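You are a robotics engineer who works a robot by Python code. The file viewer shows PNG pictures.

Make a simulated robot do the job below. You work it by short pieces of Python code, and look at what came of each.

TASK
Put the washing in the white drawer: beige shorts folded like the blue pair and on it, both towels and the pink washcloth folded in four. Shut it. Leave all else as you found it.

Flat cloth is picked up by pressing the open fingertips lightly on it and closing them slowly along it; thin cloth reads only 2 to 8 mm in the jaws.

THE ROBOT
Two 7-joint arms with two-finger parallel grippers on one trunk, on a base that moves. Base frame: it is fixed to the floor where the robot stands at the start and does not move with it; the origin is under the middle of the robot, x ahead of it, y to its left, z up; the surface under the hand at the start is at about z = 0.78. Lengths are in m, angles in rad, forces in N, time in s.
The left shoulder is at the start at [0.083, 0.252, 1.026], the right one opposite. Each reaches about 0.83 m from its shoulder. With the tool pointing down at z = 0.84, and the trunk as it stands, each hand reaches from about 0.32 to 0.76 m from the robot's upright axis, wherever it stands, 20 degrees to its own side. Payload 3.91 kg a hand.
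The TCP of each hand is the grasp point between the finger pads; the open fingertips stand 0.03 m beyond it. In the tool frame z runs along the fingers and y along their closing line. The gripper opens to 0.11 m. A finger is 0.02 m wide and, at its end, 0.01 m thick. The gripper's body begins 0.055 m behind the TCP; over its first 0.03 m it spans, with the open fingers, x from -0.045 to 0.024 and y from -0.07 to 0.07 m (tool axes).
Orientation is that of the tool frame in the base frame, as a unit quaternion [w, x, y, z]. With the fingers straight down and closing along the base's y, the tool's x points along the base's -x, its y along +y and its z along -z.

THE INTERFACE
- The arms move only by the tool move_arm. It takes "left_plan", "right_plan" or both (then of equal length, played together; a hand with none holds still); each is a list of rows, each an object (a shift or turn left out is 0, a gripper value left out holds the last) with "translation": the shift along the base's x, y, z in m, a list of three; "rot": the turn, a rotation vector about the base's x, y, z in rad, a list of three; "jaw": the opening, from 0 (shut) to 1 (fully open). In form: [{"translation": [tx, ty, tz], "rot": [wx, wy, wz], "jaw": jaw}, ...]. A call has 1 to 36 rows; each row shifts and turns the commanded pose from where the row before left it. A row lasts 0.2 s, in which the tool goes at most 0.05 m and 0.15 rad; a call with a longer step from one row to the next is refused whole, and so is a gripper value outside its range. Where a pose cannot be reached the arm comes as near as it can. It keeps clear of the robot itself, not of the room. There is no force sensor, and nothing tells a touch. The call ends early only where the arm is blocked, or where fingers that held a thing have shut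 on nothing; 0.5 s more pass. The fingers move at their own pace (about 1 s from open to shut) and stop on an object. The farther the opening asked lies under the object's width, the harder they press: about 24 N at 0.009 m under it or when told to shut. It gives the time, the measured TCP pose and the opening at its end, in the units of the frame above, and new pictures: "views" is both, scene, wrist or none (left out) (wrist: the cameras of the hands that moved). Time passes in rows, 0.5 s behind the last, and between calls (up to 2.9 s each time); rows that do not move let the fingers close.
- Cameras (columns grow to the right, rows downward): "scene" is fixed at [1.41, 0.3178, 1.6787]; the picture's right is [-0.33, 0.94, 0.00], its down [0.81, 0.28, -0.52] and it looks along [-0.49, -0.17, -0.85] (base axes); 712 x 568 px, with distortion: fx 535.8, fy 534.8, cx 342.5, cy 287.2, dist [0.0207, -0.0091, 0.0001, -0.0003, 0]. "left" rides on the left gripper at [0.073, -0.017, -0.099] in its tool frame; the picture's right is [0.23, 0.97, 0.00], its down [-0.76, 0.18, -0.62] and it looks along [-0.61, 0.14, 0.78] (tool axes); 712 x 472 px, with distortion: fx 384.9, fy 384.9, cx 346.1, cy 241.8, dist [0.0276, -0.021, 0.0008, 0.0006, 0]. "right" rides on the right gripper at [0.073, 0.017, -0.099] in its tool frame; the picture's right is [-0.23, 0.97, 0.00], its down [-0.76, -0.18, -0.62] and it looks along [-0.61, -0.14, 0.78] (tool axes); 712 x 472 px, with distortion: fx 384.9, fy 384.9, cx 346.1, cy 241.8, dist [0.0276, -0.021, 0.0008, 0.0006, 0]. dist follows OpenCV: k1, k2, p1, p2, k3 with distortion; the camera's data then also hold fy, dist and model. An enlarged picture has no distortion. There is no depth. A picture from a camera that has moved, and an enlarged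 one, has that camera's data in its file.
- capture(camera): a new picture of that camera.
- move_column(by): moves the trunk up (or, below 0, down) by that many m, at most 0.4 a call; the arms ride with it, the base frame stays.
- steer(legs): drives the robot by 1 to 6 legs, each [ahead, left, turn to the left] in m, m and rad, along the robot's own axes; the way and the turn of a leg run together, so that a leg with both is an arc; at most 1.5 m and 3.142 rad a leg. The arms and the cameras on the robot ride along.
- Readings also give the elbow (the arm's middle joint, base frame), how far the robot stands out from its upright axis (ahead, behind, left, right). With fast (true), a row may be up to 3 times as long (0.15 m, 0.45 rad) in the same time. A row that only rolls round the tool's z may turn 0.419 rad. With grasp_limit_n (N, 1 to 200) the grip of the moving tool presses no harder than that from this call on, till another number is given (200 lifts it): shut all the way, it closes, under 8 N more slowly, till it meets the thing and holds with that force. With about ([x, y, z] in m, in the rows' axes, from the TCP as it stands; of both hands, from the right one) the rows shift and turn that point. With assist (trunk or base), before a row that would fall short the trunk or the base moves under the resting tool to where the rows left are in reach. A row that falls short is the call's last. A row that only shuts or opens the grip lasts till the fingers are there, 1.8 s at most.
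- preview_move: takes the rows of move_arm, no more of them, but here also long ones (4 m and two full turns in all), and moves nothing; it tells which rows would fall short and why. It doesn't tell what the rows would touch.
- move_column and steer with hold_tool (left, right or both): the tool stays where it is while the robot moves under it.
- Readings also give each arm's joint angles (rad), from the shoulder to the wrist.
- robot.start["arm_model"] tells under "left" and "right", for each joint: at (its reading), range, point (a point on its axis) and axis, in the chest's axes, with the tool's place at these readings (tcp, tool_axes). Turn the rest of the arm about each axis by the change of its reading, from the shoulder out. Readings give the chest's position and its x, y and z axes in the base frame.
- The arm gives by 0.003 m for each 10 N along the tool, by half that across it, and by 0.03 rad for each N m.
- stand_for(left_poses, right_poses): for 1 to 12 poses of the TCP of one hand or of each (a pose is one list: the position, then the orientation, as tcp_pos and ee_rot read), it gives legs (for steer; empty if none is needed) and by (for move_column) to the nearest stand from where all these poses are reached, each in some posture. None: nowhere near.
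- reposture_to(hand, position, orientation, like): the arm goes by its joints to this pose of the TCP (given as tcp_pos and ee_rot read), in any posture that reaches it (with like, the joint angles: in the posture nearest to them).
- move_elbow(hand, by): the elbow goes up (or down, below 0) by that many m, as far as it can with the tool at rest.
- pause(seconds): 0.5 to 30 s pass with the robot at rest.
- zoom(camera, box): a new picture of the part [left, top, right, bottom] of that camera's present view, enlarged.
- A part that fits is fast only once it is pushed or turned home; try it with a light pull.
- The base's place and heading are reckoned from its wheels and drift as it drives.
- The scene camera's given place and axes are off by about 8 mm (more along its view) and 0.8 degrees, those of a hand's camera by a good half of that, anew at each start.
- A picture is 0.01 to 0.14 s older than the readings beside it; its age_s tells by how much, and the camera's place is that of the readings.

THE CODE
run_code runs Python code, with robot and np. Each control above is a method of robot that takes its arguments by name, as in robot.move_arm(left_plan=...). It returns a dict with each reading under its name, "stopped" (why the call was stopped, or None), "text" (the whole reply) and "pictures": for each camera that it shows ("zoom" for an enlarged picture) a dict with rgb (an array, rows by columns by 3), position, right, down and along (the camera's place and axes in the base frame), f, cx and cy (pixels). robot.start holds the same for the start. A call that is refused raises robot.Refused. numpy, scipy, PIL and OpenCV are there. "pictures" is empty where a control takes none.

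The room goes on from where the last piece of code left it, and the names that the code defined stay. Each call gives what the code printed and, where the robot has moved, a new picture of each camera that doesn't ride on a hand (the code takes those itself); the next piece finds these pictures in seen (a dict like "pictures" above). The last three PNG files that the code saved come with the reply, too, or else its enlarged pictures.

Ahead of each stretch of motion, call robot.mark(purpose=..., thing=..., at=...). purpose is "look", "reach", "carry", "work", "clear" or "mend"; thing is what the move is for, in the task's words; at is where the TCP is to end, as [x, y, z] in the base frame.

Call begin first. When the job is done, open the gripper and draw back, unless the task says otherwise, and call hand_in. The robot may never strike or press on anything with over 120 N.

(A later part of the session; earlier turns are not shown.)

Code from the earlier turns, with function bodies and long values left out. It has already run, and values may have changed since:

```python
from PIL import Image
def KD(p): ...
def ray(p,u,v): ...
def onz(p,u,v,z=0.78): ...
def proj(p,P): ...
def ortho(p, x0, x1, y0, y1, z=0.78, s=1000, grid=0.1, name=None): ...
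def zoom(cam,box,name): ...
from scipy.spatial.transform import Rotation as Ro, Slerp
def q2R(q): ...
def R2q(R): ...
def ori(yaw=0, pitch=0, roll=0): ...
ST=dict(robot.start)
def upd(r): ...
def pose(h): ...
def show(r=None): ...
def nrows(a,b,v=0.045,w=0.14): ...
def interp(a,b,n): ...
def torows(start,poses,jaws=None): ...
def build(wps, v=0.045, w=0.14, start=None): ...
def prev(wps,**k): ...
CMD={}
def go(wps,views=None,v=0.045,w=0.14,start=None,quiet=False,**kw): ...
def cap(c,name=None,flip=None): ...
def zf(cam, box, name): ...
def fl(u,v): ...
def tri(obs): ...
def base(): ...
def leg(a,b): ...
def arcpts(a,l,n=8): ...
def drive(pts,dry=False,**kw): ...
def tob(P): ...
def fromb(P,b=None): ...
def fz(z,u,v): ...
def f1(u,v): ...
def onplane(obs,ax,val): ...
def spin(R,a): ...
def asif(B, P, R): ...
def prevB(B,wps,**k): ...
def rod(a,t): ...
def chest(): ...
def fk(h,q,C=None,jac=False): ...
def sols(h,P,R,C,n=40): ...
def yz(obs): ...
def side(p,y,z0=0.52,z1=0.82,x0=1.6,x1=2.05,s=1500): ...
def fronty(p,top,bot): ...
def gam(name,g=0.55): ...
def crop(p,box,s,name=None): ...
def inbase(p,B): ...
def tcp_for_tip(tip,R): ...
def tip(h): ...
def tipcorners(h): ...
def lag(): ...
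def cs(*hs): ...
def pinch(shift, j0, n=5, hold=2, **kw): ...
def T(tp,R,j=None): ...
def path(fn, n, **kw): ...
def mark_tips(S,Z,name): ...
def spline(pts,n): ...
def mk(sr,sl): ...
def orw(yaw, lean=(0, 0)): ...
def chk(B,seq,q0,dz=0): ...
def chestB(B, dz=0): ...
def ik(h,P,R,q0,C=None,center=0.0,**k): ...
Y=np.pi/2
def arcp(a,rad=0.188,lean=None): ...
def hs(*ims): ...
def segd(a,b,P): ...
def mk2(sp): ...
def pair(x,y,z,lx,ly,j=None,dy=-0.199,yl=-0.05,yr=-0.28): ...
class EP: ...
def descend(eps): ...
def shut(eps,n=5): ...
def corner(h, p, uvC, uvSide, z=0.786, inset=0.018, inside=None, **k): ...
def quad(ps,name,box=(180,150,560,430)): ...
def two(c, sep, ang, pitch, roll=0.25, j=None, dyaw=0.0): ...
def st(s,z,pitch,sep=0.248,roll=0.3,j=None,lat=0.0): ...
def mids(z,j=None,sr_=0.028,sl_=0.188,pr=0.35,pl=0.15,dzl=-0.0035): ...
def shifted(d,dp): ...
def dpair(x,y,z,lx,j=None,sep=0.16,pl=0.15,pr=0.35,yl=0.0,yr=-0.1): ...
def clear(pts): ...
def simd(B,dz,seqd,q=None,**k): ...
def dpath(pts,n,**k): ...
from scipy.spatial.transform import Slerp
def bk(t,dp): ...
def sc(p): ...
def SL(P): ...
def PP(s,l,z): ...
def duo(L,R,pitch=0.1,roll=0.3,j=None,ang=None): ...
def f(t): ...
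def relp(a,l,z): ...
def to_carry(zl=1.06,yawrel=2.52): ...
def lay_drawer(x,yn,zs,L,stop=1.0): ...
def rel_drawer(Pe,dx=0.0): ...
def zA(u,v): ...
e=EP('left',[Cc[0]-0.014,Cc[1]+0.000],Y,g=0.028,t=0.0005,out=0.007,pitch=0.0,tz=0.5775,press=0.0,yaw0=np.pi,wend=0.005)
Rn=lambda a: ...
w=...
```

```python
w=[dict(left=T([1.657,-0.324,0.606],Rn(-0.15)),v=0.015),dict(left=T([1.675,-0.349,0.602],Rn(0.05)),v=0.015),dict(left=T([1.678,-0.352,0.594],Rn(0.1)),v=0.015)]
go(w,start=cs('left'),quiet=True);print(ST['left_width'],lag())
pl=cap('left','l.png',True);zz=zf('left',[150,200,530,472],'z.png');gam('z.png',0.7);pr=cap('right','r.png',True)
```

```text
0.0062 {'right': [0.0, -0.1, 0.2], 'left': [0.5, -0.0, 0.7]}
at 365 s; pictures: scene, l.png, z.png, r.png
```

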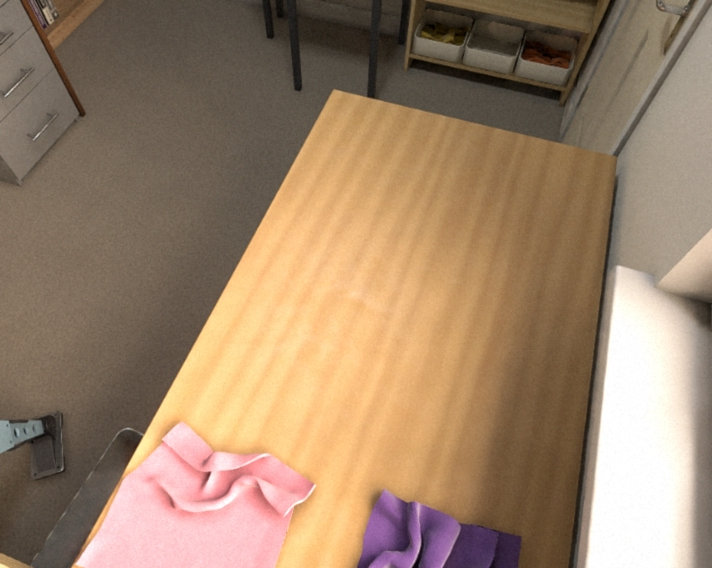

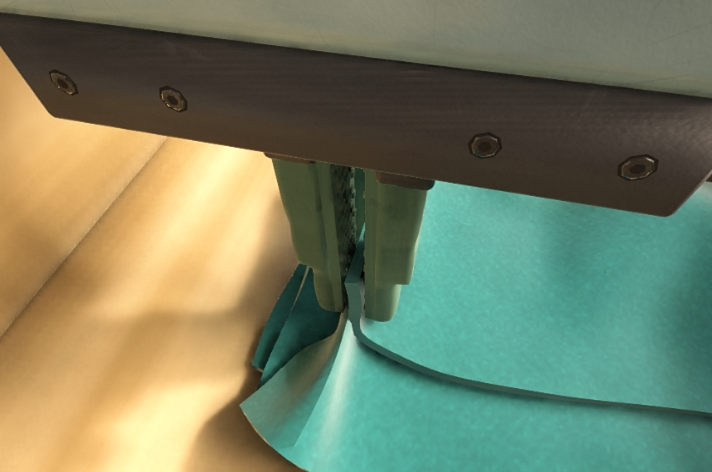

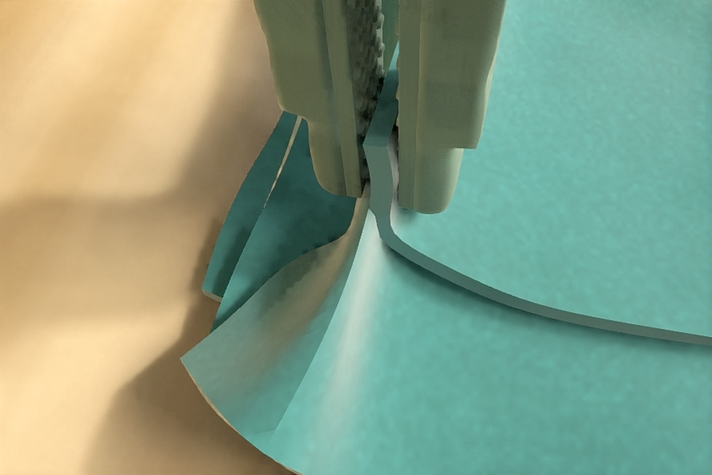

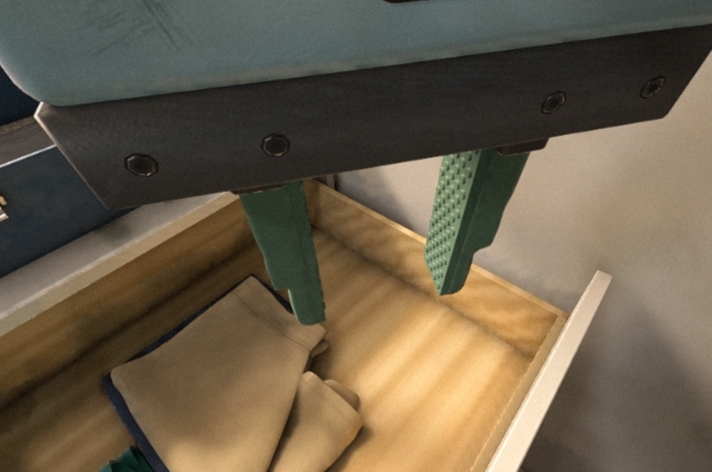

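```python
for uv,z_ in [((253,368),0.57),((260,385),0.573),((240,404),0.585)]: print(onz(pl,*fl(*uv),z_).round(3))
w=[dict(left=T([1.679,-0.350,0.5865],Rn(0.15))),dict(left=T([1.679,-0.355,0.585],Rn(0.15),0.19)),dict(left=T([1.679,-0.361,0.5845],Rn(0.15),0.29)),dict(left=T([1.679,-0.366,0.5855],Rn(0.15))),dict(left=T([1.680,-0.378,0.588],Rn(0.12))),dict(left=T([1.681,-0.392,0.590],Rn(0.08))),dict(left=T([1.682,-0.402,0.60],Rn(0.05))),
   dict(left=T([1.682,-0.395,0.65],Rn(0.05),0.5)),dict(left=T([1.685,-0.33,0.73],Rn(0.05))),dict(left=T([1.685,-0.28,0.80],Rn(0.05)))]
go(w,start=cs('left'),quiet=True);print(ST['left_width'],lag())
pl=cap('left','l.png',True);zz=zf('left',[200,250,580,472],'z.png');gam('z.png',0.7)
```

```text
[ 1.712 -0.386  0.57 ]
[ 1.717 -0.38   0.573]
[ 1.727 -0.381  0.585]
0.0544 {'right': [0.2, -0.1, -0.1], 'left': [0.2, 0.4, 0.4]}
at 368 s; pictures: scene, l.png, z.png
```

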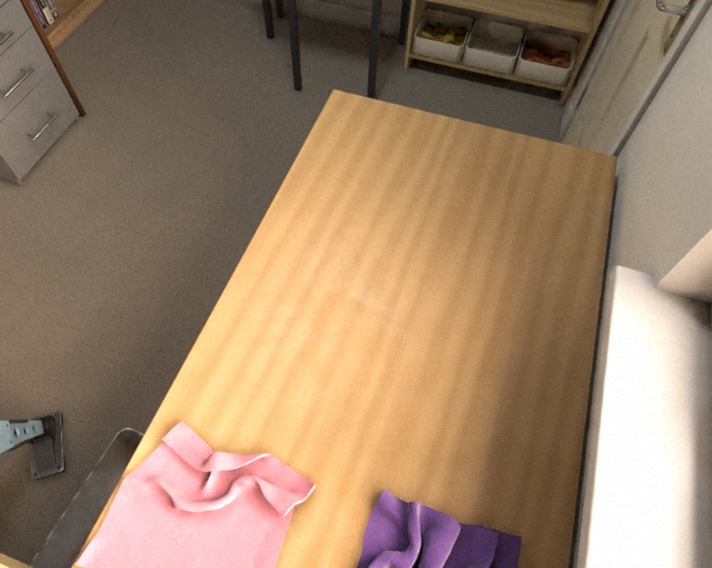

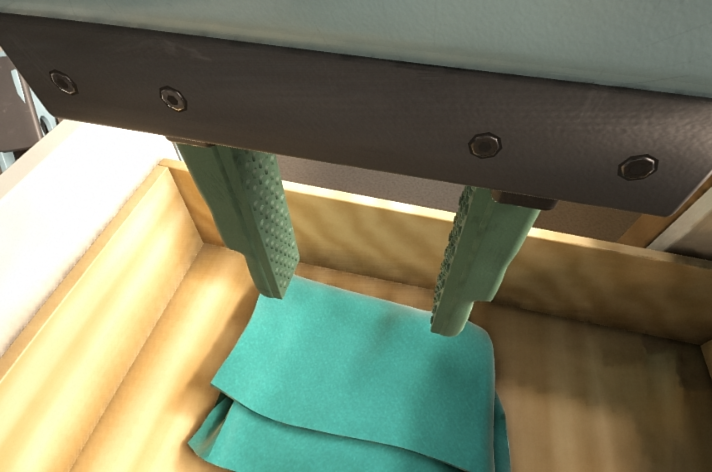

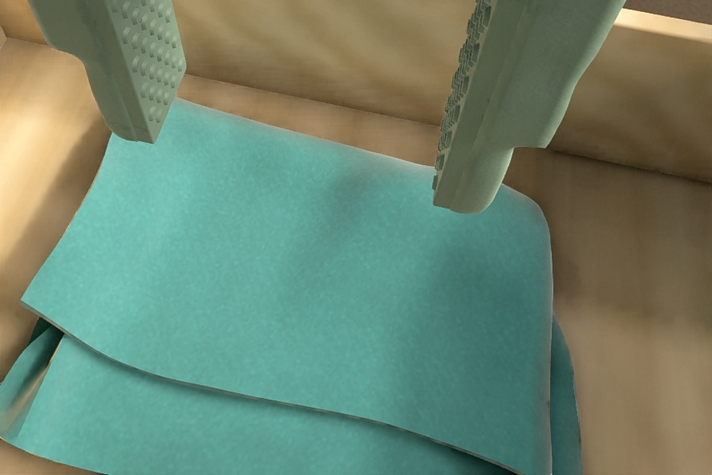

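```python
for n_,uv,z_ in [('top corner',(211,383),0.59),('3rd corner',(188,444),0.578),('fold free end',(292,277),0.585),('fold nose',(488,338),0.59),('nose',(493,460),0.595),('lower nose',(508,455),0.575),('top edge',(400,448),0.585),('top edge',(460,468),0.585)]:
    print(n_,onz(pl,*fl(*uv),z_).round(3))
zf('left',[160,350,300,472],'z.png');gam('z.png',0.7)
pr=cap('right');zf('right',[0,380,200,472],'z2.png');gam('z2.png')
for uv in [(134,446)]: print(onz(pr,*fl(*uv),0.58))
```

```text
top corner [ 1.688 -0.401  0.59 ]
3rd corner [ 1.733 -0.401  0.578]
fold free end [ 1.572 -0.373  0.585]
fold nose [ 1.591 -0.174  0.59 ]
nose [ 1.691 -0.169  0.595]
lower nose [ 1.68  -0.151  0.575]
top edge [ 1.698 -0.238  0.585]
top edge [ 1.7   -0.191  0.585]
[ 1.71968335 -0.1528139   0.58      ]
at 368 s; pictures: z.png, z2.png
```

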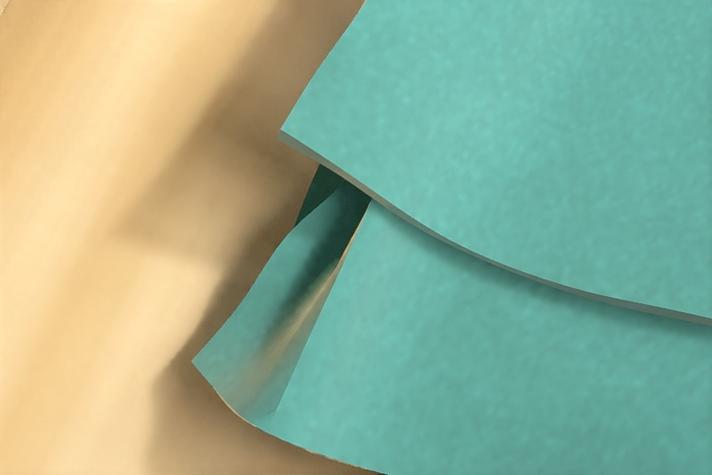

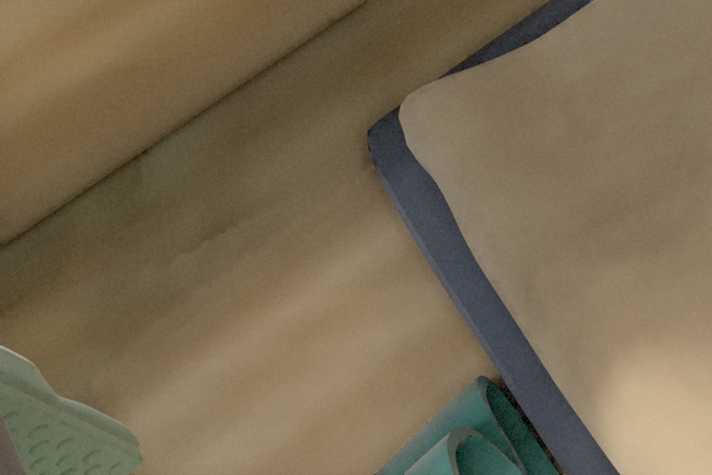

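```python
print(robot.start['arm_model']['left']['range'],robot.start['arm_model']['right']['range'])
robot.mark(purpose='clear',thing='green towel',at=[1.64,-0.25,1.03])
w=[dict(left=T([1.66,-0.26,0.90],ori(np.pi-0.4),0.4)),dict(left=T(relp(0.50,0.28,1.0),ori(np.pi-1.0)))]
go(w,start=cs('left'),quiet=True)
robot.mark(purpose='reach',thing='purple towel',at=[1.33,0.43,0.83])
print(drive([[0.97,-0.72,0.95],[0.855,-0.48,1.3],[0.865,-0.27,1.52]],dry=True))
r=drive([[0.97,-0.72,0.95],[0.855,-0.48,1.3],[0.865,-0.27,1.52]])
CMD['left']=pose('left');CMD['right']=pose('right')
pl=cap('left','l.png',True);pr=cap('right','r.png',True)
```

```text
[[-1.15192, 2.96706], [-0.40143, 2.56563], [-2.56563, 2.56563], [0.03491, 2.51327], [-2.86234, 2.86234], [-2.00713, 2.00713], [-3.00197, 3.00197]] [[-1.15192, 2.96706], [-0.40143, 2.56563], [-2.56563, 2.56563], [0.03491, 2.51327], [-2.86234, 2.86234], [-2.00713, 2.00713], [-3.00197, 3.00197]]
[[1.36, -0.74, 0.63], [1.3, -0.73, 0.68], [1.23, -0.72, 0.74], [1.17, -0.72, 0.79], [1.1, -0.71, 0.84], [1.04, -0.72, 0.9], [0.97, -0.72, 0.95]]
[[0.97, -0.72, 0.95], [0.96, -0.68, 1.01], [0.94, -0.64, 1.07], [0.92, -0.59, 1.12], [0.9, -0.56, 1.18], [0.88, -0.52, 1.24], [0.86, -0.48, 1.3]]
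[[0.86, -0.48, 1.3], [0.86, -0.45, 1.34], [0.86, -0.41, 1.37], [0.87, -0.38, 1.41], [0.87, -0.34, 1.45], [0.87, -0.31, 1.48], [0.86, -0.27, 1.52]]
[[-0.2573350791458282, 0.29494879797188067, 0.31899999999999995], [0.16781416397543225, 0.20830473255330637, 0.3500000000000001], [0.2093139254378862, 0.023798869775516207, 0.21999999999999997]]
left [0.6186 0.2538 1.0293] z [ 0. -0. -1.] y [-0.12 -0.99  0.  ] w 0.0436 elbow [0.3971, 0.053, 1.142] q [2.634, 0.892, -1.662, 1.738, -1.227, 1.794, -0.756]
right [0.9367 0.3312 1.0195] z [-0.02  0.14 -0.99] y [-0.96 -0.28 -0.02] w 0.0436 elbow [1.1752, 0.1221, 1.122] q [2.398, 0.173, -1.412, 1.204, -1.531, 1.747, -2.443]
t 376.9 base [0.8718, -0.265, 1.515] out [0.64, 0.32, 0.56, 0.35] chest [0.8755, -0.1997, 1.0488] [-0.299, 0.215]
at 377 s; pictures: scene, l.png, r.png
```

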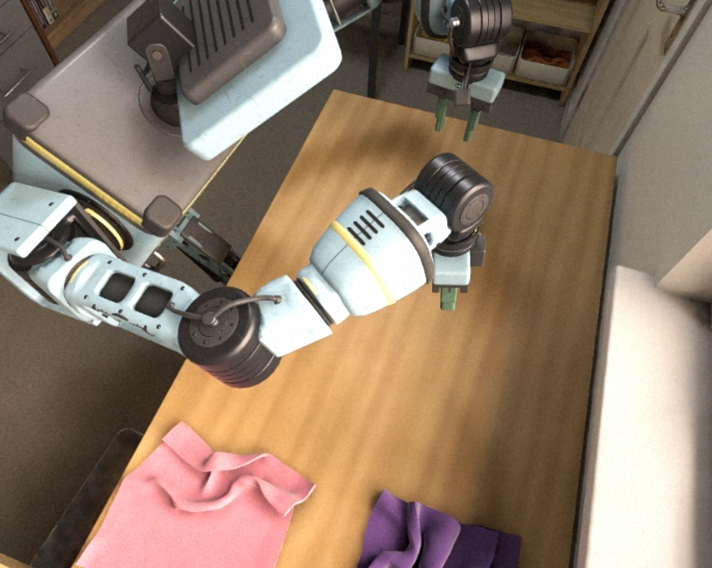

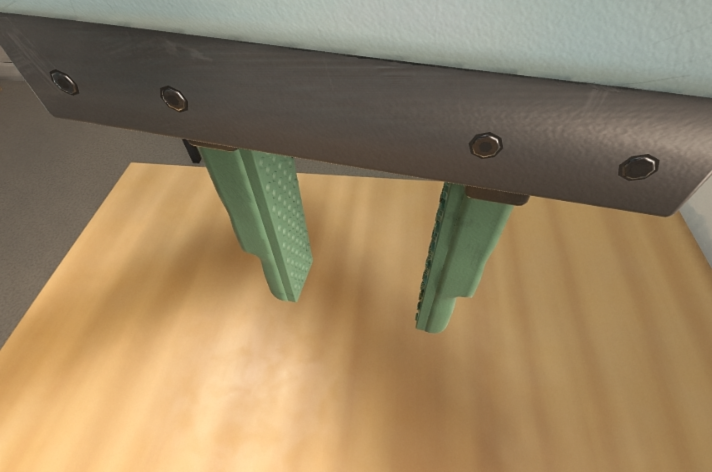

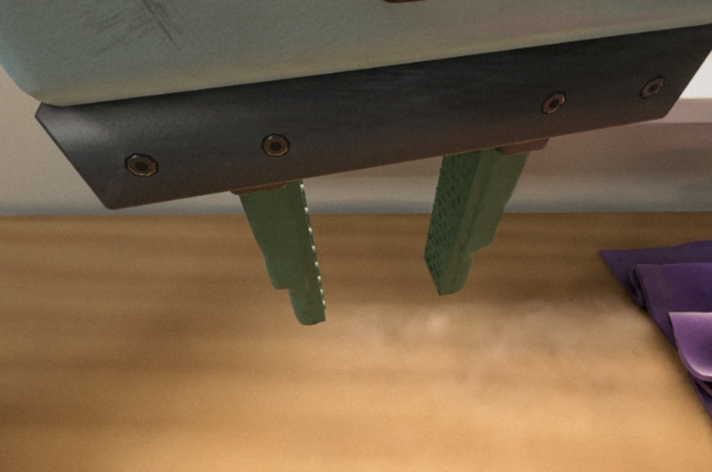

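```python
w=[dict(right=T([1.22,0.31,0.97],ori(0.75,0.3),0.7),left=T([0.66,0.17,0.97],ori(1.7,0.1),0.4))]
r=prev(w,start=cs())
if 'every row is in reach' in r['text']:
    go(w,start=cs())
pr=cap('right','r.png',True);gam('r.png',0.75);z=zoom('scene',[345,470,545,568],'z.png');gam('z.png')
ortho(pr,1.15,1.6,0.22,0.67,z=0.79,s=1500,grid=0.05,name='o.png');
```

```text
10 rows: every row is in reach
left [0.6602 0.1661 1.0008] z [-0.01  0.1  -0.99] y [-0.99 -0.13 -0.  ] w 0.0436 elbow [0.3801, 0.0419, 1.123] q [2.564, 0.965, -1.52, 2.169, -1.26, 1.735, -1.726]
right [1.2141 0.3044 0.9987] z [ 0.21  0.2  -0.96] y [-0.68  0.73  0.  ] w 0.0766 elbow [1.3611, 0.034, 1.1012] q [2.405, 0.805, -1.497, 1.611, -1.693, 1.808, -1.613]
t 379.4 base [0.8718, -0.2646, 1.515] out [0.63, 0.32, 0.57, 0.54] chest [0.8756, -0.1997, 1.0483] [-0.299, 0.215]
at 379 s; pictures: scene, r.png, z.png, o.png
```

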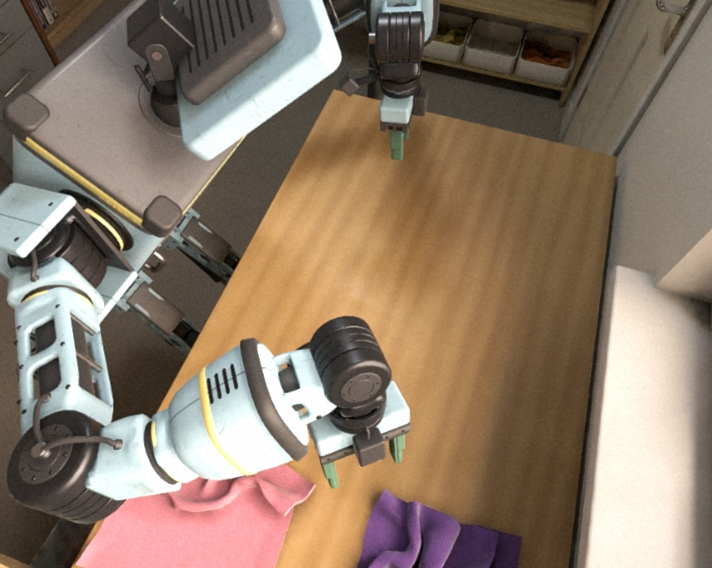

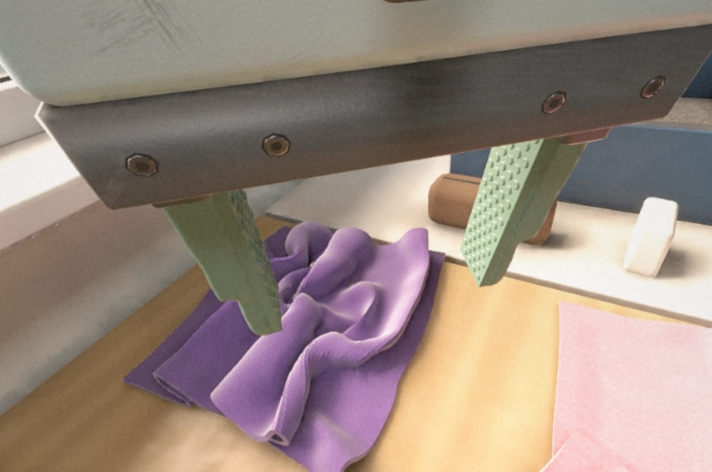

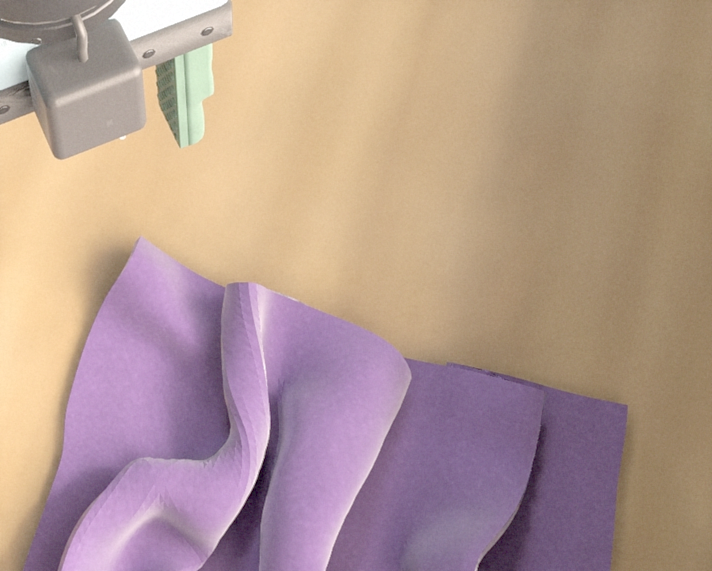

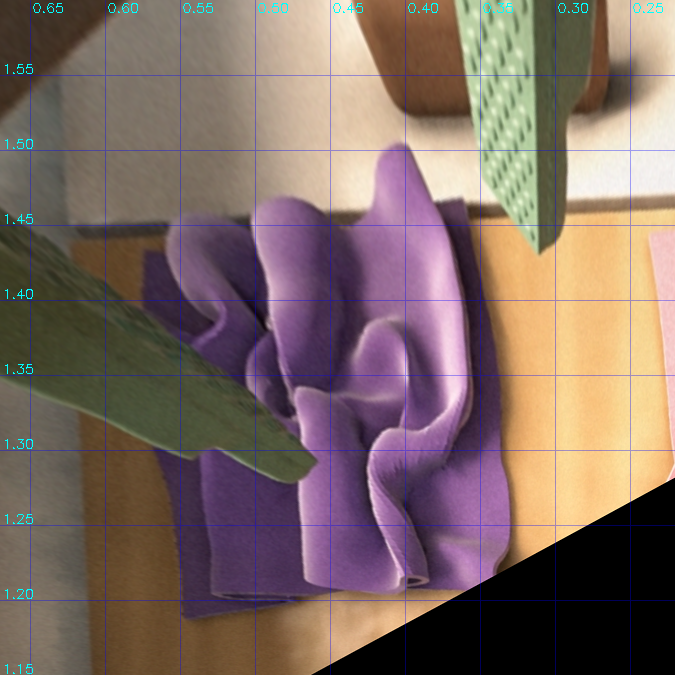

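```python
a=onz(pr,*fl(123,380),0.785);b=onz(z,627,405,0.785);print(a,b,a-b)
off=np.array([*(a-b)[:2],0]);zs=sc(z)
print('near-left',onz(zs,140,238,0.79))
for n_,p_,q_ in [('pleat nose',(232,287),(283,445)),('pleat2 corner',(410,372),(211,397)),('pleat3',(543,392),(154,373))]:
    t_=tri([(zs,*p_),(pr,*fl(*q_))]);print(n_,t_[0].round(3),t_[1])
for uv in [(150,380),(220,400),(450,430),(470,470)]: print(uv,onz(zs,*uv,0.79).round(3))
zf('right',[100,200,470,472],'z2.png');gam('z2.png',0.7)
```

```text
[1.188847   0.55131801 0.785     ] [1.22338908 0.53941147 0.785     ] [-0.03454208  0.01190654  0.        ]
near-left [1.19386909 0.33563234 0.79      ]
pleat nose [1.205 0.378 0.811] [0.0009, 0.0009]
pleat2 corner [1.21  0.459 0.798] [0.0007, 0.0007]
pleat3 [1.2   0.512 0.806] [0.0004, 0.0004]
(150, 380) [1.248 0.357 0.79 ]
(220, 400) [1.245 0.387 0.79 ]
(450, 430) [1.224 0.481 0.79 ]
(470, 470) [1.236 0.493 0.79 ]
at 379 s; pictures: z2.png
```

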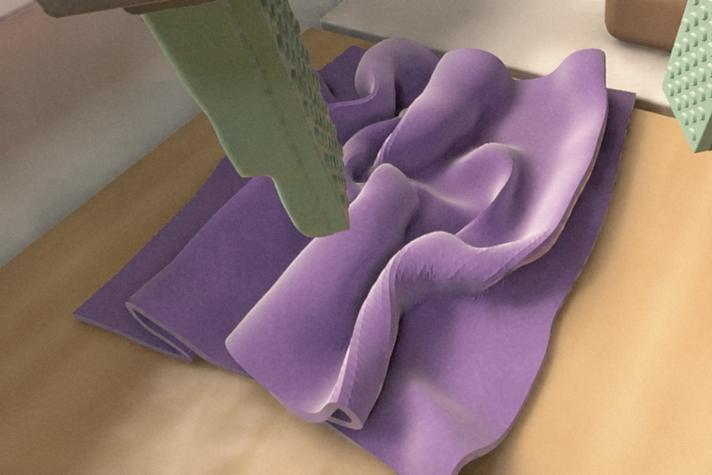

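```python
def PR(x,y,yaw,dz=0,pitch=0.25,roll=0.05,j=None):
    return T([x,y,0.783+0.003+0.003+0.01*np.sin(pitch)+dz],ori(yaw,pitch,roll),j)
R_=ori(0.2,0.25,0.05).as_matrix();print(R_[:,1],R_[:,2])
pts=[[1.247,0.424,0.2],[1.15,0.385,0.35],[1.04,0.345,0.7],[0.95,0.28,1.15],[0.905,0.20,1.55],[0.90,0.15,1.7]]
sp=spline(pts,0)
w0=[dict(right=PR(*pts[0],0.06,j=1.0)),dict(right=PR(*pts[0],0.012),v=0.025),dict(right=PR(*pts[0],-0.001),v=0.007)]
w1=path(lambda t:dict(right=PR(*sp(t),-0.001)),16)
r=prev(w0+w1,start=cs('right'))
```

```text
[-0.21053961  0.97638519  0.04842544] [ 0.23224     0.09807307 -0.96770153]
24 rows: every row is in reach
at 379 s; pictures: scene
```

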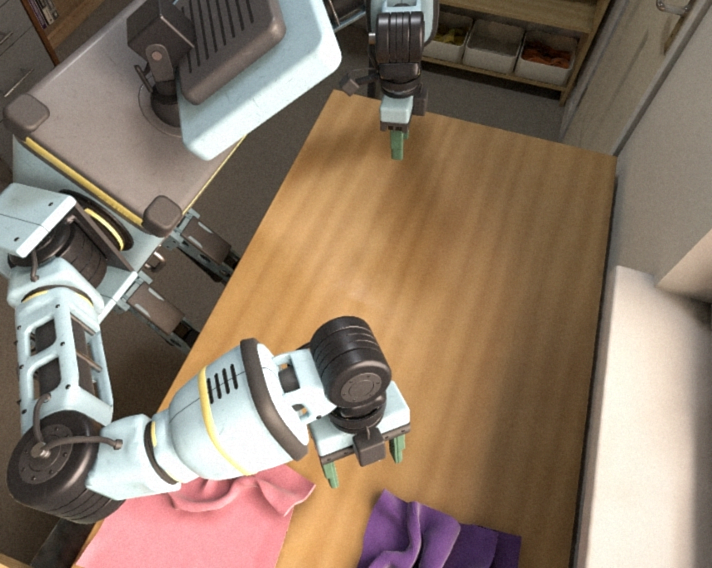

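```python
robot.mark(purpose='reach',thing='purple towel',at=list(map(float,w0[-1]['right'][0])))
go(w0,start=cs('right'),quiet=True);print(lag(),tip('right'))
pr=cap('right','r.png',True);gam('r.png',0.75)
```

```text
{'right': [-0.0, 0.0, 1.2], 'left': [-0.1, -0.8, 0.9]} [1.2471074  0.42410871 0.79170979]
at 381 s; pictures: scene, r.png
```

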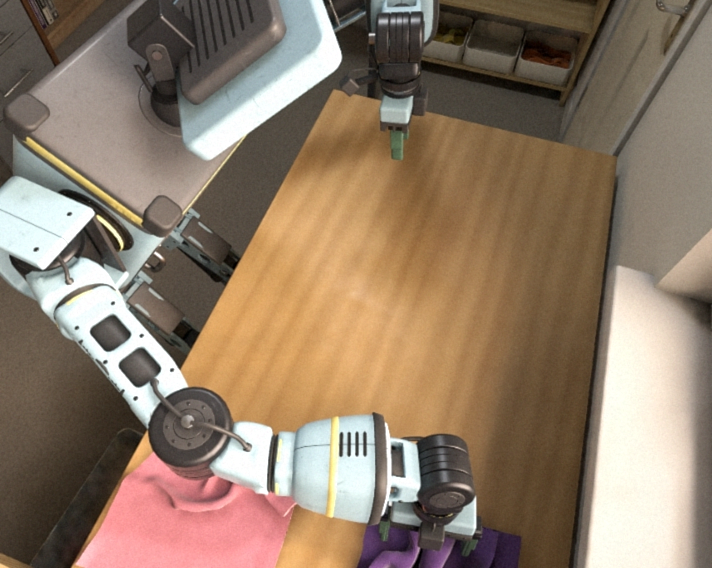

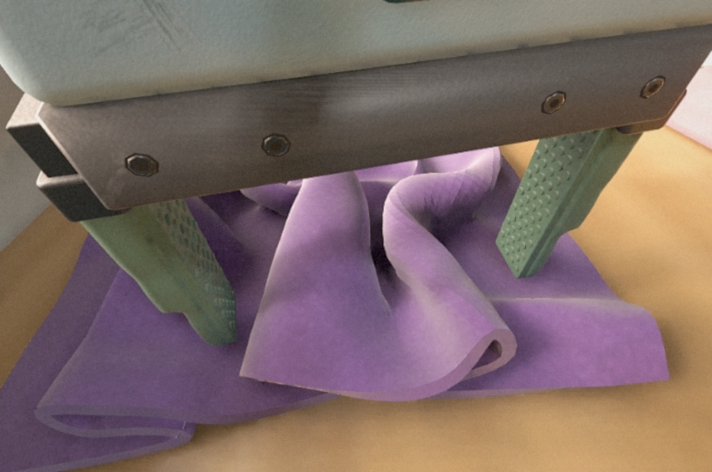

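```python
w1=[dict(right=PR(*pts[0],-0.003))]+path(lambda t:dict(right=PR(*sp(t),-0.003)),18)
robot.mark(purpose='work',thing='purple towel',at=list(map(float,w1[-1]['right'][0])))
go(w1[:8],start=cs('right'),quiet=True);print(lag(),tip('right'))
pr=cap('right','r.png',True);gam('r.png',0.75)
```

```text
{'right': [1.4, 0.0, 2.5], 'left': [0.2, -0.9, 1.1]} [1.04722608 0.34766679 0.79099168]
at 384 s; pictures: scene, r.png
```

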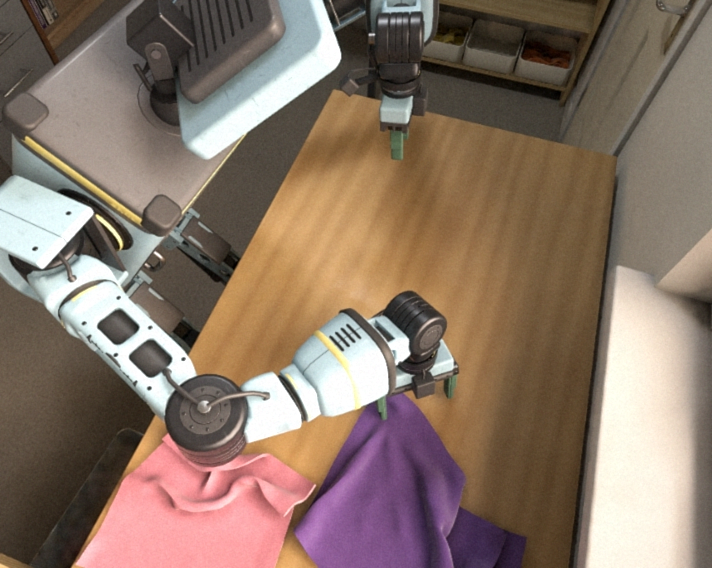

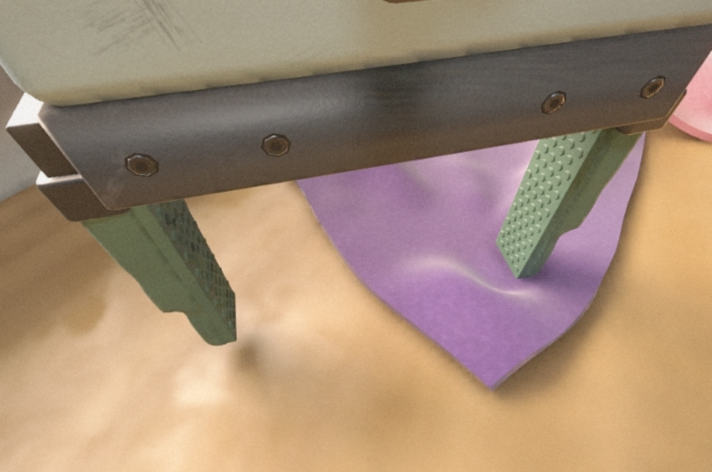

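```python
a_=sp(7/18);print(a_)
sp2=spline([[*a_],[0.95,0.325,0.72],[0.86,0.30,0.75],[0.78,0.27,0.78]],0)
w=path(lambda t:dict(right=PR(*sp2(t),-0.0025)),9)+[dict(right=PR(0.785,0.27,0.8,0.04)),dict(right=T([0.90,0.27,0.93],ori(0.75,0.2),0.4)),dict(right=T([1.03,0.27,0.98],ori(0.7,0.2)))]
pL0,RL0=CMD['left']
for i in range(9): w[i]['left']=(pL0+np.array([-0.14,-0.02,0])*min(1,(i+1)/7),RL0)
r=prev(w,start=cs())
if 'every row is in reach' in r['text']:
    go(w,start=cs(),quiet=True)
pr=cap('right','r.png',True);gam('r.png',0.75);pl=cap('left','l.png',True)
```

```text
[1.04558615 0.34769564 0.67797947]
18 rows: every row is in reach
at 388 s; pictures: scene, r.png, l.png
```

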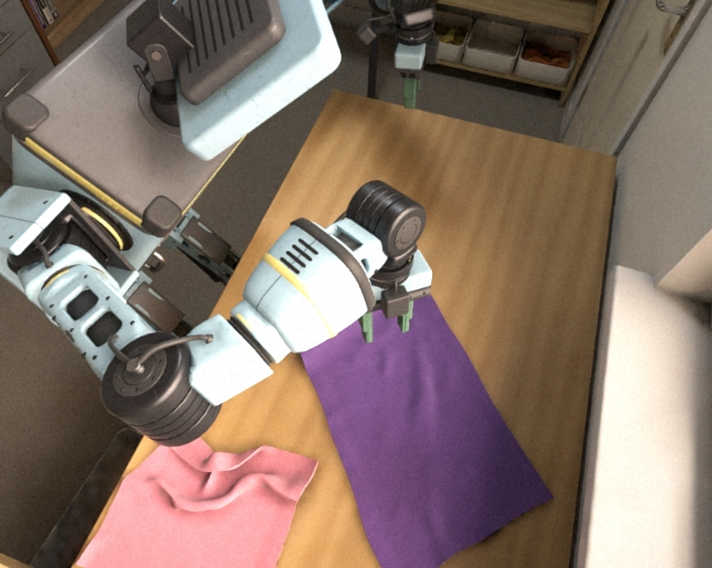

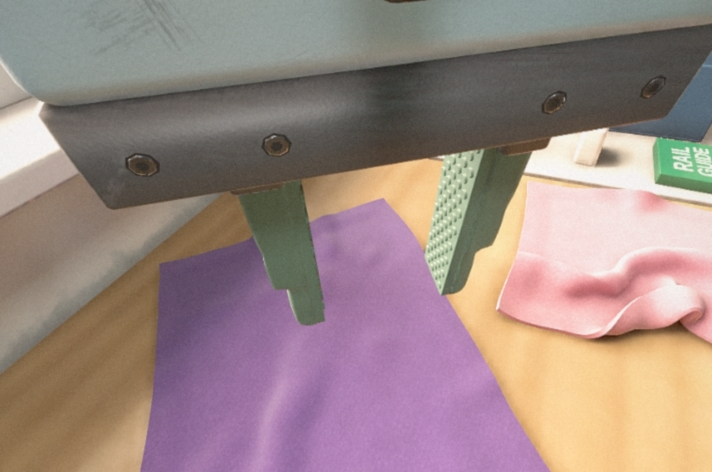

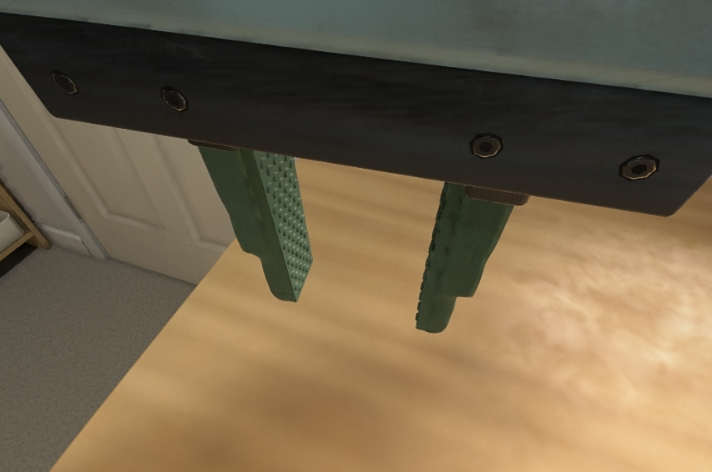

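```python
ps=cap('scene');o1=ortho(sc(ps),0.7,1.5,-0.1,0.65,z=0.785,s=900,grid=0.1);o2=ortho(pr,0.7,1.5,-0.1,0.65,z=0.785,s=900,grid=0.1)
Image.fromarray(np.hstack([o1,o2])).save('o.png')
for uv in [(553,497),(432,297),(303,357),(380,567)]: print(onz(sc(ps),*uv,0.785).round(3))
for uv in [(160,264),(385,199),(141,470),(540,468)]: print(onz(pr,*fl(*uv),0.785).round(3))
```

```text
[1.116 0.589 0.785]
[0.825 0.319 0.785]
[1.024 0.13  0.785]
[1.3   0.362 0.785]
[1.111 0.586 0.785]
[1.329 0.402 0.785]
[0.955 0.424 0.785]
[1.082 0.169 0.785]
at 388 s; pictures: o.png
```

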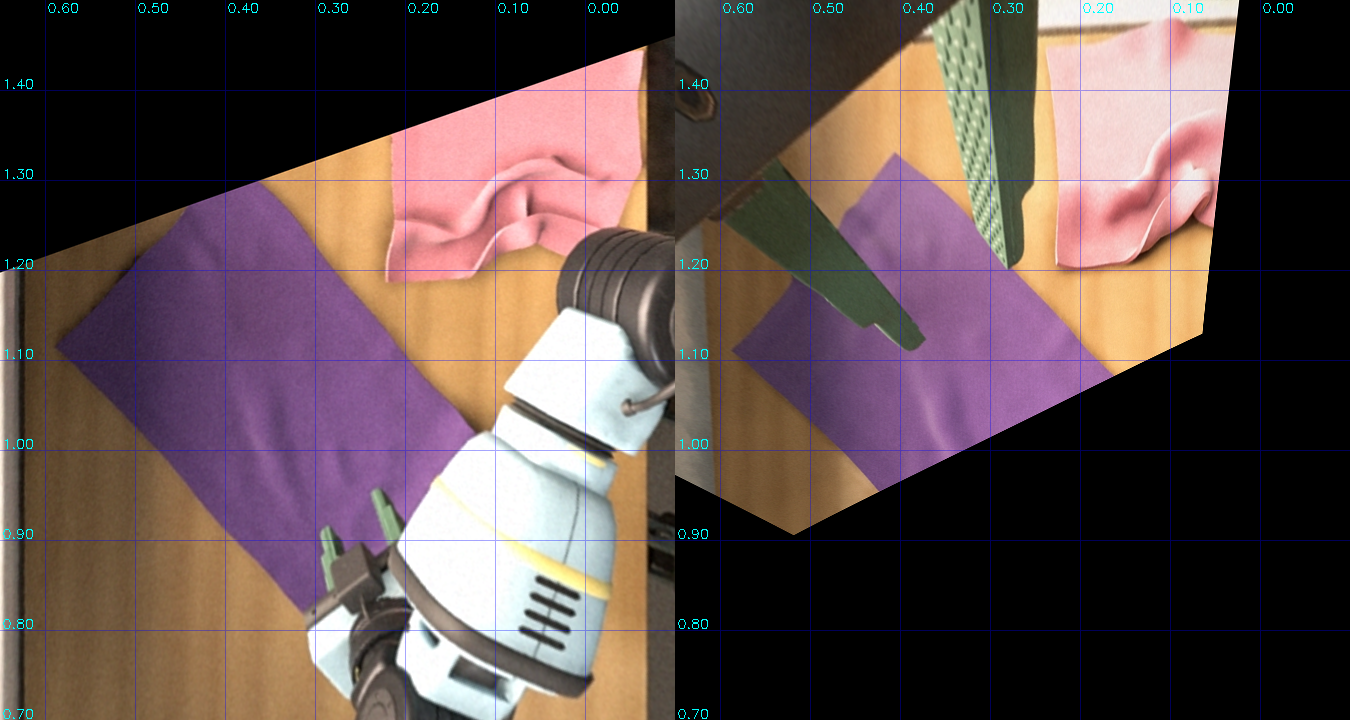

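```python
CR=np.array([1.329,0.402]);CL=np.array([0.975,0.07]);ue=(CR-CL)/np.linalg.norm(CR-CL);ad=np.arctan2(ue[1],ue[0])+Y
eR=EP('right',CR-0.02*ue,ad,g=0.034,pitch=0.3,yaw0=0.75);eL=EP('left',CL+0.02*ue,ad,g=0.034,pitch=0.05,yaw0=3.9)
hL=eL.hover(0.06);hR=eR.hover(0.06)
pL0,RL0=CMD['left'];pR0,RRa=CMD['right'];sl=Slerp([0,1],Ro.concatenate([RRa,hR[1]]))
spL=spline([[*(pL0-[0,0,0.03]),1.7],[0.70,0.14,0.95,2.5],[0.88,0.11,0.91,3.3],[*(hL[0]+0.03*hL[1].as_matrix()[:,2]),eL.yaw]],0)
def f(t):
    s=min(1,t*1.6);s=s*s*(3-2*s);a=spL(t)
    return dict(left=T(a[:3],ori(a[3],0.1-0.05*t),hL[2]),right=(pR0+(hR[0]-pR0)*s+np.array([0,0,0.04*np.sin(np.pi*s)]),sl(s),hR[2]))
w=path(f,16)+[dict(left=hL,right=hR)]
r=prev(w+[dict(left=eL.down(),right=eR.down())],start=cs())
robot.mark(purpose='reach',thing='purple towel',at=list(map(float,eL.down()[0])))
if 'every row is in reach' in r['text']:
    go(w,start=cs())
pr=cap('right','r.png',True);gam('r.png',0.75);pl=cap('left','l.png',True)
```

```text
28 rows: every row is in reach
left [0.9835 0.0922 0.8729] z [-0.08  0.02 -1.  ] y [ 0.68 -0.73 -0.07] w 0.0404 elbow [0.7099, 0.1299, 1.1611] q [2.569, -0.117, -1.838, 1.756, -1.199, 1.295, 0.991]
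right [1.3003 0.3909 0.8751] z [ 0.17  0.25 -0.95] y [-0.68  0.73  0.07] w 0.0414 elbow [1.3539, 0.0482, 1.0589] q [2.253, 0.775, -1.681, 1.216, -1.749, 1.388, -1.906]
t 393.3 base [0.8718, -0.2646, 1.515] out [0.72, 0.32, 0.31, 0.53] chest [0.876, -0.1996, 1.049] [-0.299, 0.215]
at 393 s; pictures: scene, r.png, l.png
```

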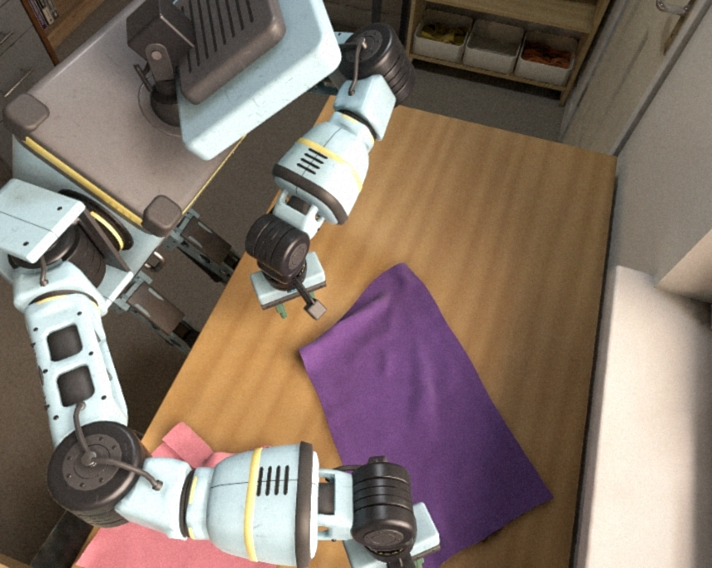

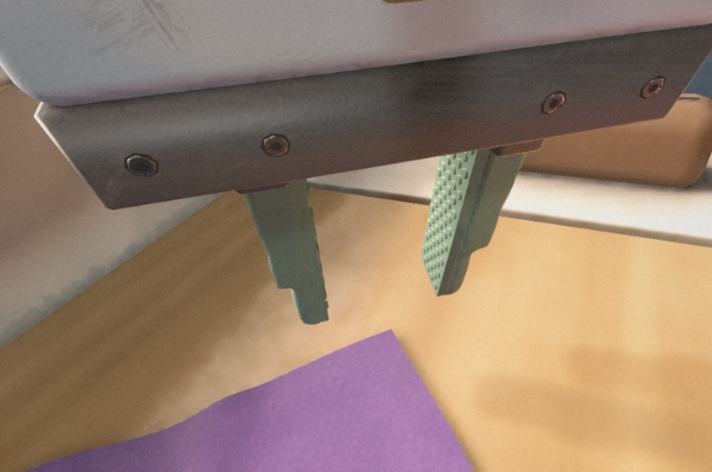

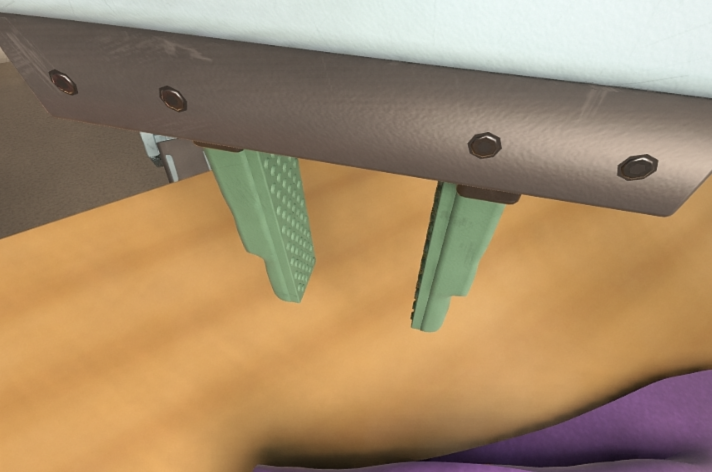

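```python
z=zoom('scene',[285,250,435,400],'z.png');gam('z.png',0.7);zs=sc(z)
zf('left',[230,340,712,472],'z2.png');gam('z2.png',0.6)
print(onz(pr,*fl(392,330),0.786),onz(pr,*fl(470,470),0.786))
```

```text
[1.33221623 0.40560207 0.786     ] [1.28564066 0.34874458 0.786     ]
at 393 s; pictures: z.png, z2.png
```

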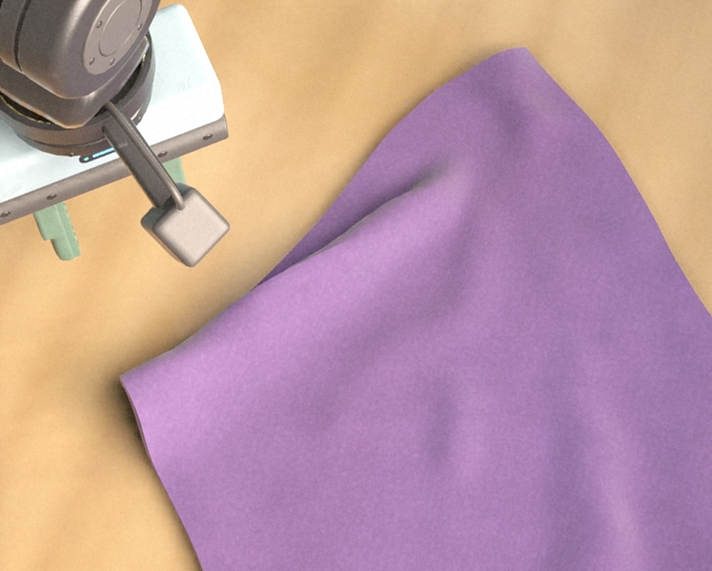

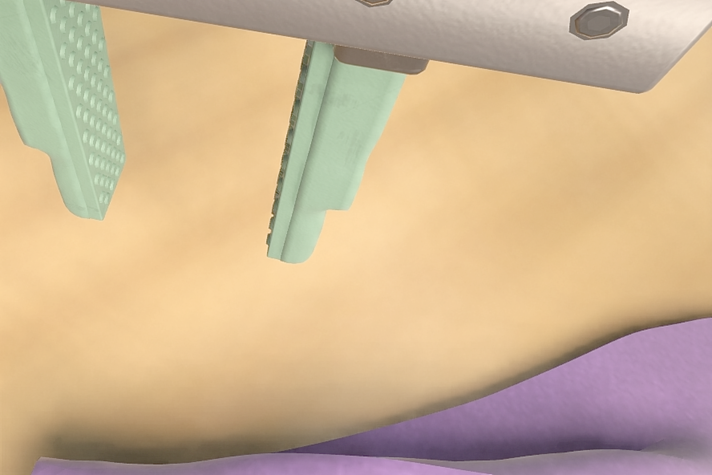

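```python
t_=tri([(zs,120,378),(pl,*fl(257,465))]);print(t_)
N=t_[0][:2];Eb=onz(zs,203,570,0.786)[:2];print(Eb)
CR=np.array([1.3322,0.4056]);ue=(CR-Eb)/np.linalg.norm(CR-Eb);nd=np.array([-ue[1],ue[0]]);print(ue,(Eb-N)@ue,(Eb-N)@nd)
P0=N+0.085*ue+0.04*nd
Rq=ori(3.9,0.05)
def LQ(P,z): return T([*P,z],Rq)
zc=0.7815+0.003+0.0005
w=[dict(left=LQ(P0-0.02*ue,0.84)),dict(left=LQ(P0,0.80),v=0.03),dict(left=LQ(P0,zc-0.002),v=0.008),dict(left=LQ(P0+0.075*ue,zc-0.002),v=0.02),dict(left=LQ(P0+0.07*ue,0.82)),dict(left=LQ(N+0.025*ue+0.012*nd,0.85))]
r=prev(w,start=cs('left'))
robot.mark(purpose='work',thing='purple towel',at=list(map(float,w[3]['left'][0])))
if 'every row is in reach' in r['text']:
    go(w,start=cs('left'),quiet=True)
pl=cap('left','l.png',True);pr=cap('right','r.png',True);z=zoom('scene',[270,250,470,450],'z.png');gam('z.png',0.7);zs=sc(z)
```

```text
(array([1.03822775, 0.12864027, 0.84634074]), [0.0021, 0.0021])
[1.09012375 0.18758737]
[0.74307431 0.66920892] 0.07801050323678235 0.009072806981380124
17 rows: left hand would fall short: row 3, 4, 5, 9, 10, 11, 12 (row 3: the arm would meet the robot's body; short by 0.023 m and 0.017 rad; another posture of the arm reaches the last pose; with assist the robot looks for a place from which the rows are in reach)
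at 393 s; pictures: scene, l.png, r.png, z.png
```

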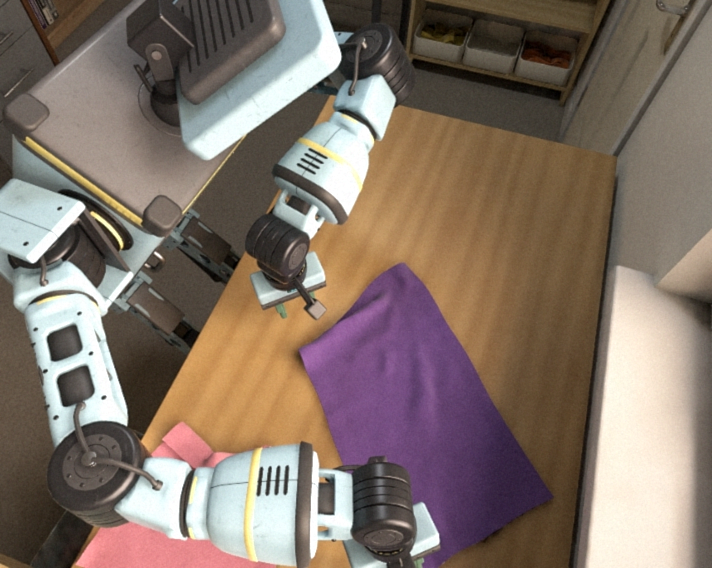

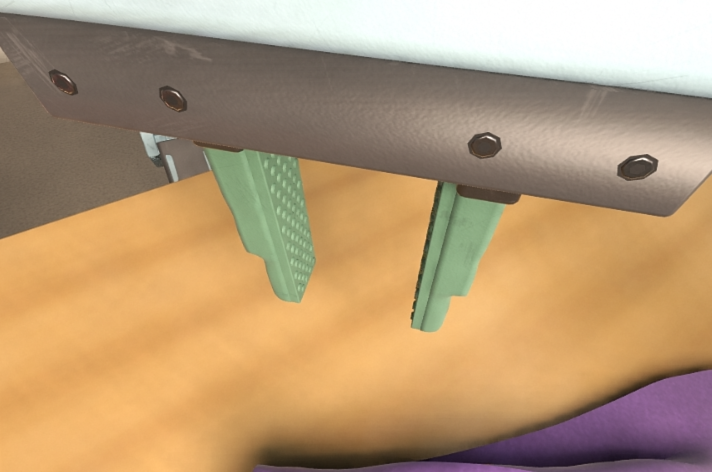

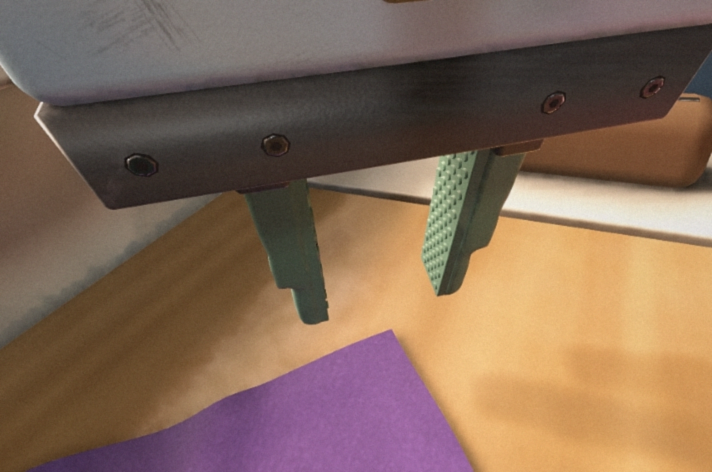

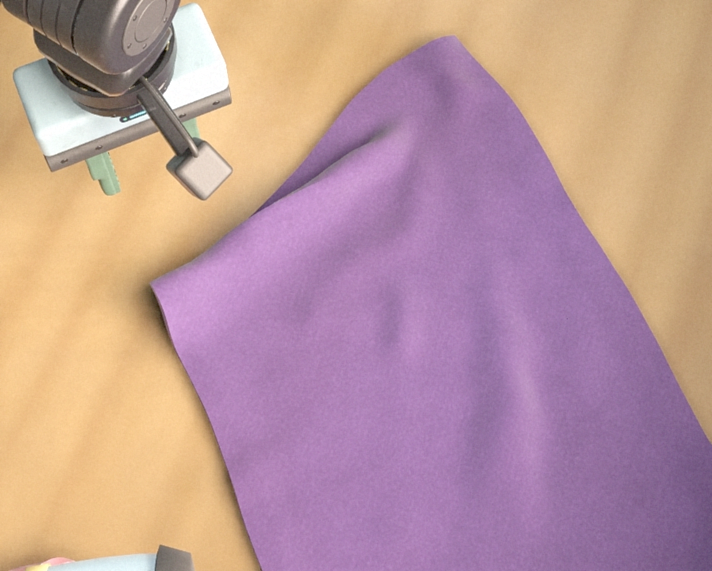

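```python
N=onz(zs,151,285,0.81)[:2];print(N,onz(pl,*fl(257,465),0.81))
P0=N+0.085*ue+0.04*nd
def LQ(P,z,p=-0.45): return T([*P,z+0.01*abs(np.sin(p))],ori(3.9,p))
w=[dict(left=LQ(P0-0.02*ue,0.845,-0.3)),dict(left=LQ(P0,0.80),v=0.03),dict(left=LQ(P0,zc-0.002),v=0.008),dict(left=LQ(P0+0.08*ue,zc-0.002,-0.55),v=0.02),dict(left=LQ(P0+0.07*ue,0.82)),dict(left=LQ(N+0.02*ue+0.012*nd,0.85,-0.1))]
r=prev(w,start=cs('left'))
robot.mark(purpose='work',thing='purple towel',at=list(map(float,w[3]['left'][0])))
if 'every row is in reach' in r['text']:
    go(w,start=cs('left'),quiet=True)
pl=cap('left','l.png',True);pr=cap('right','r.png',True);z=zoom('scene',[270,250,470,450],'z.png');gam('z.png',0.7);zs=sc(z)
```

```text
[1.02428953 0.1227736 ] [1.03992466 0.1185469  0.81      ]
16 rows: every row is in reach
at 397 s; pictures: scene, l.png, r.png, z.png
```

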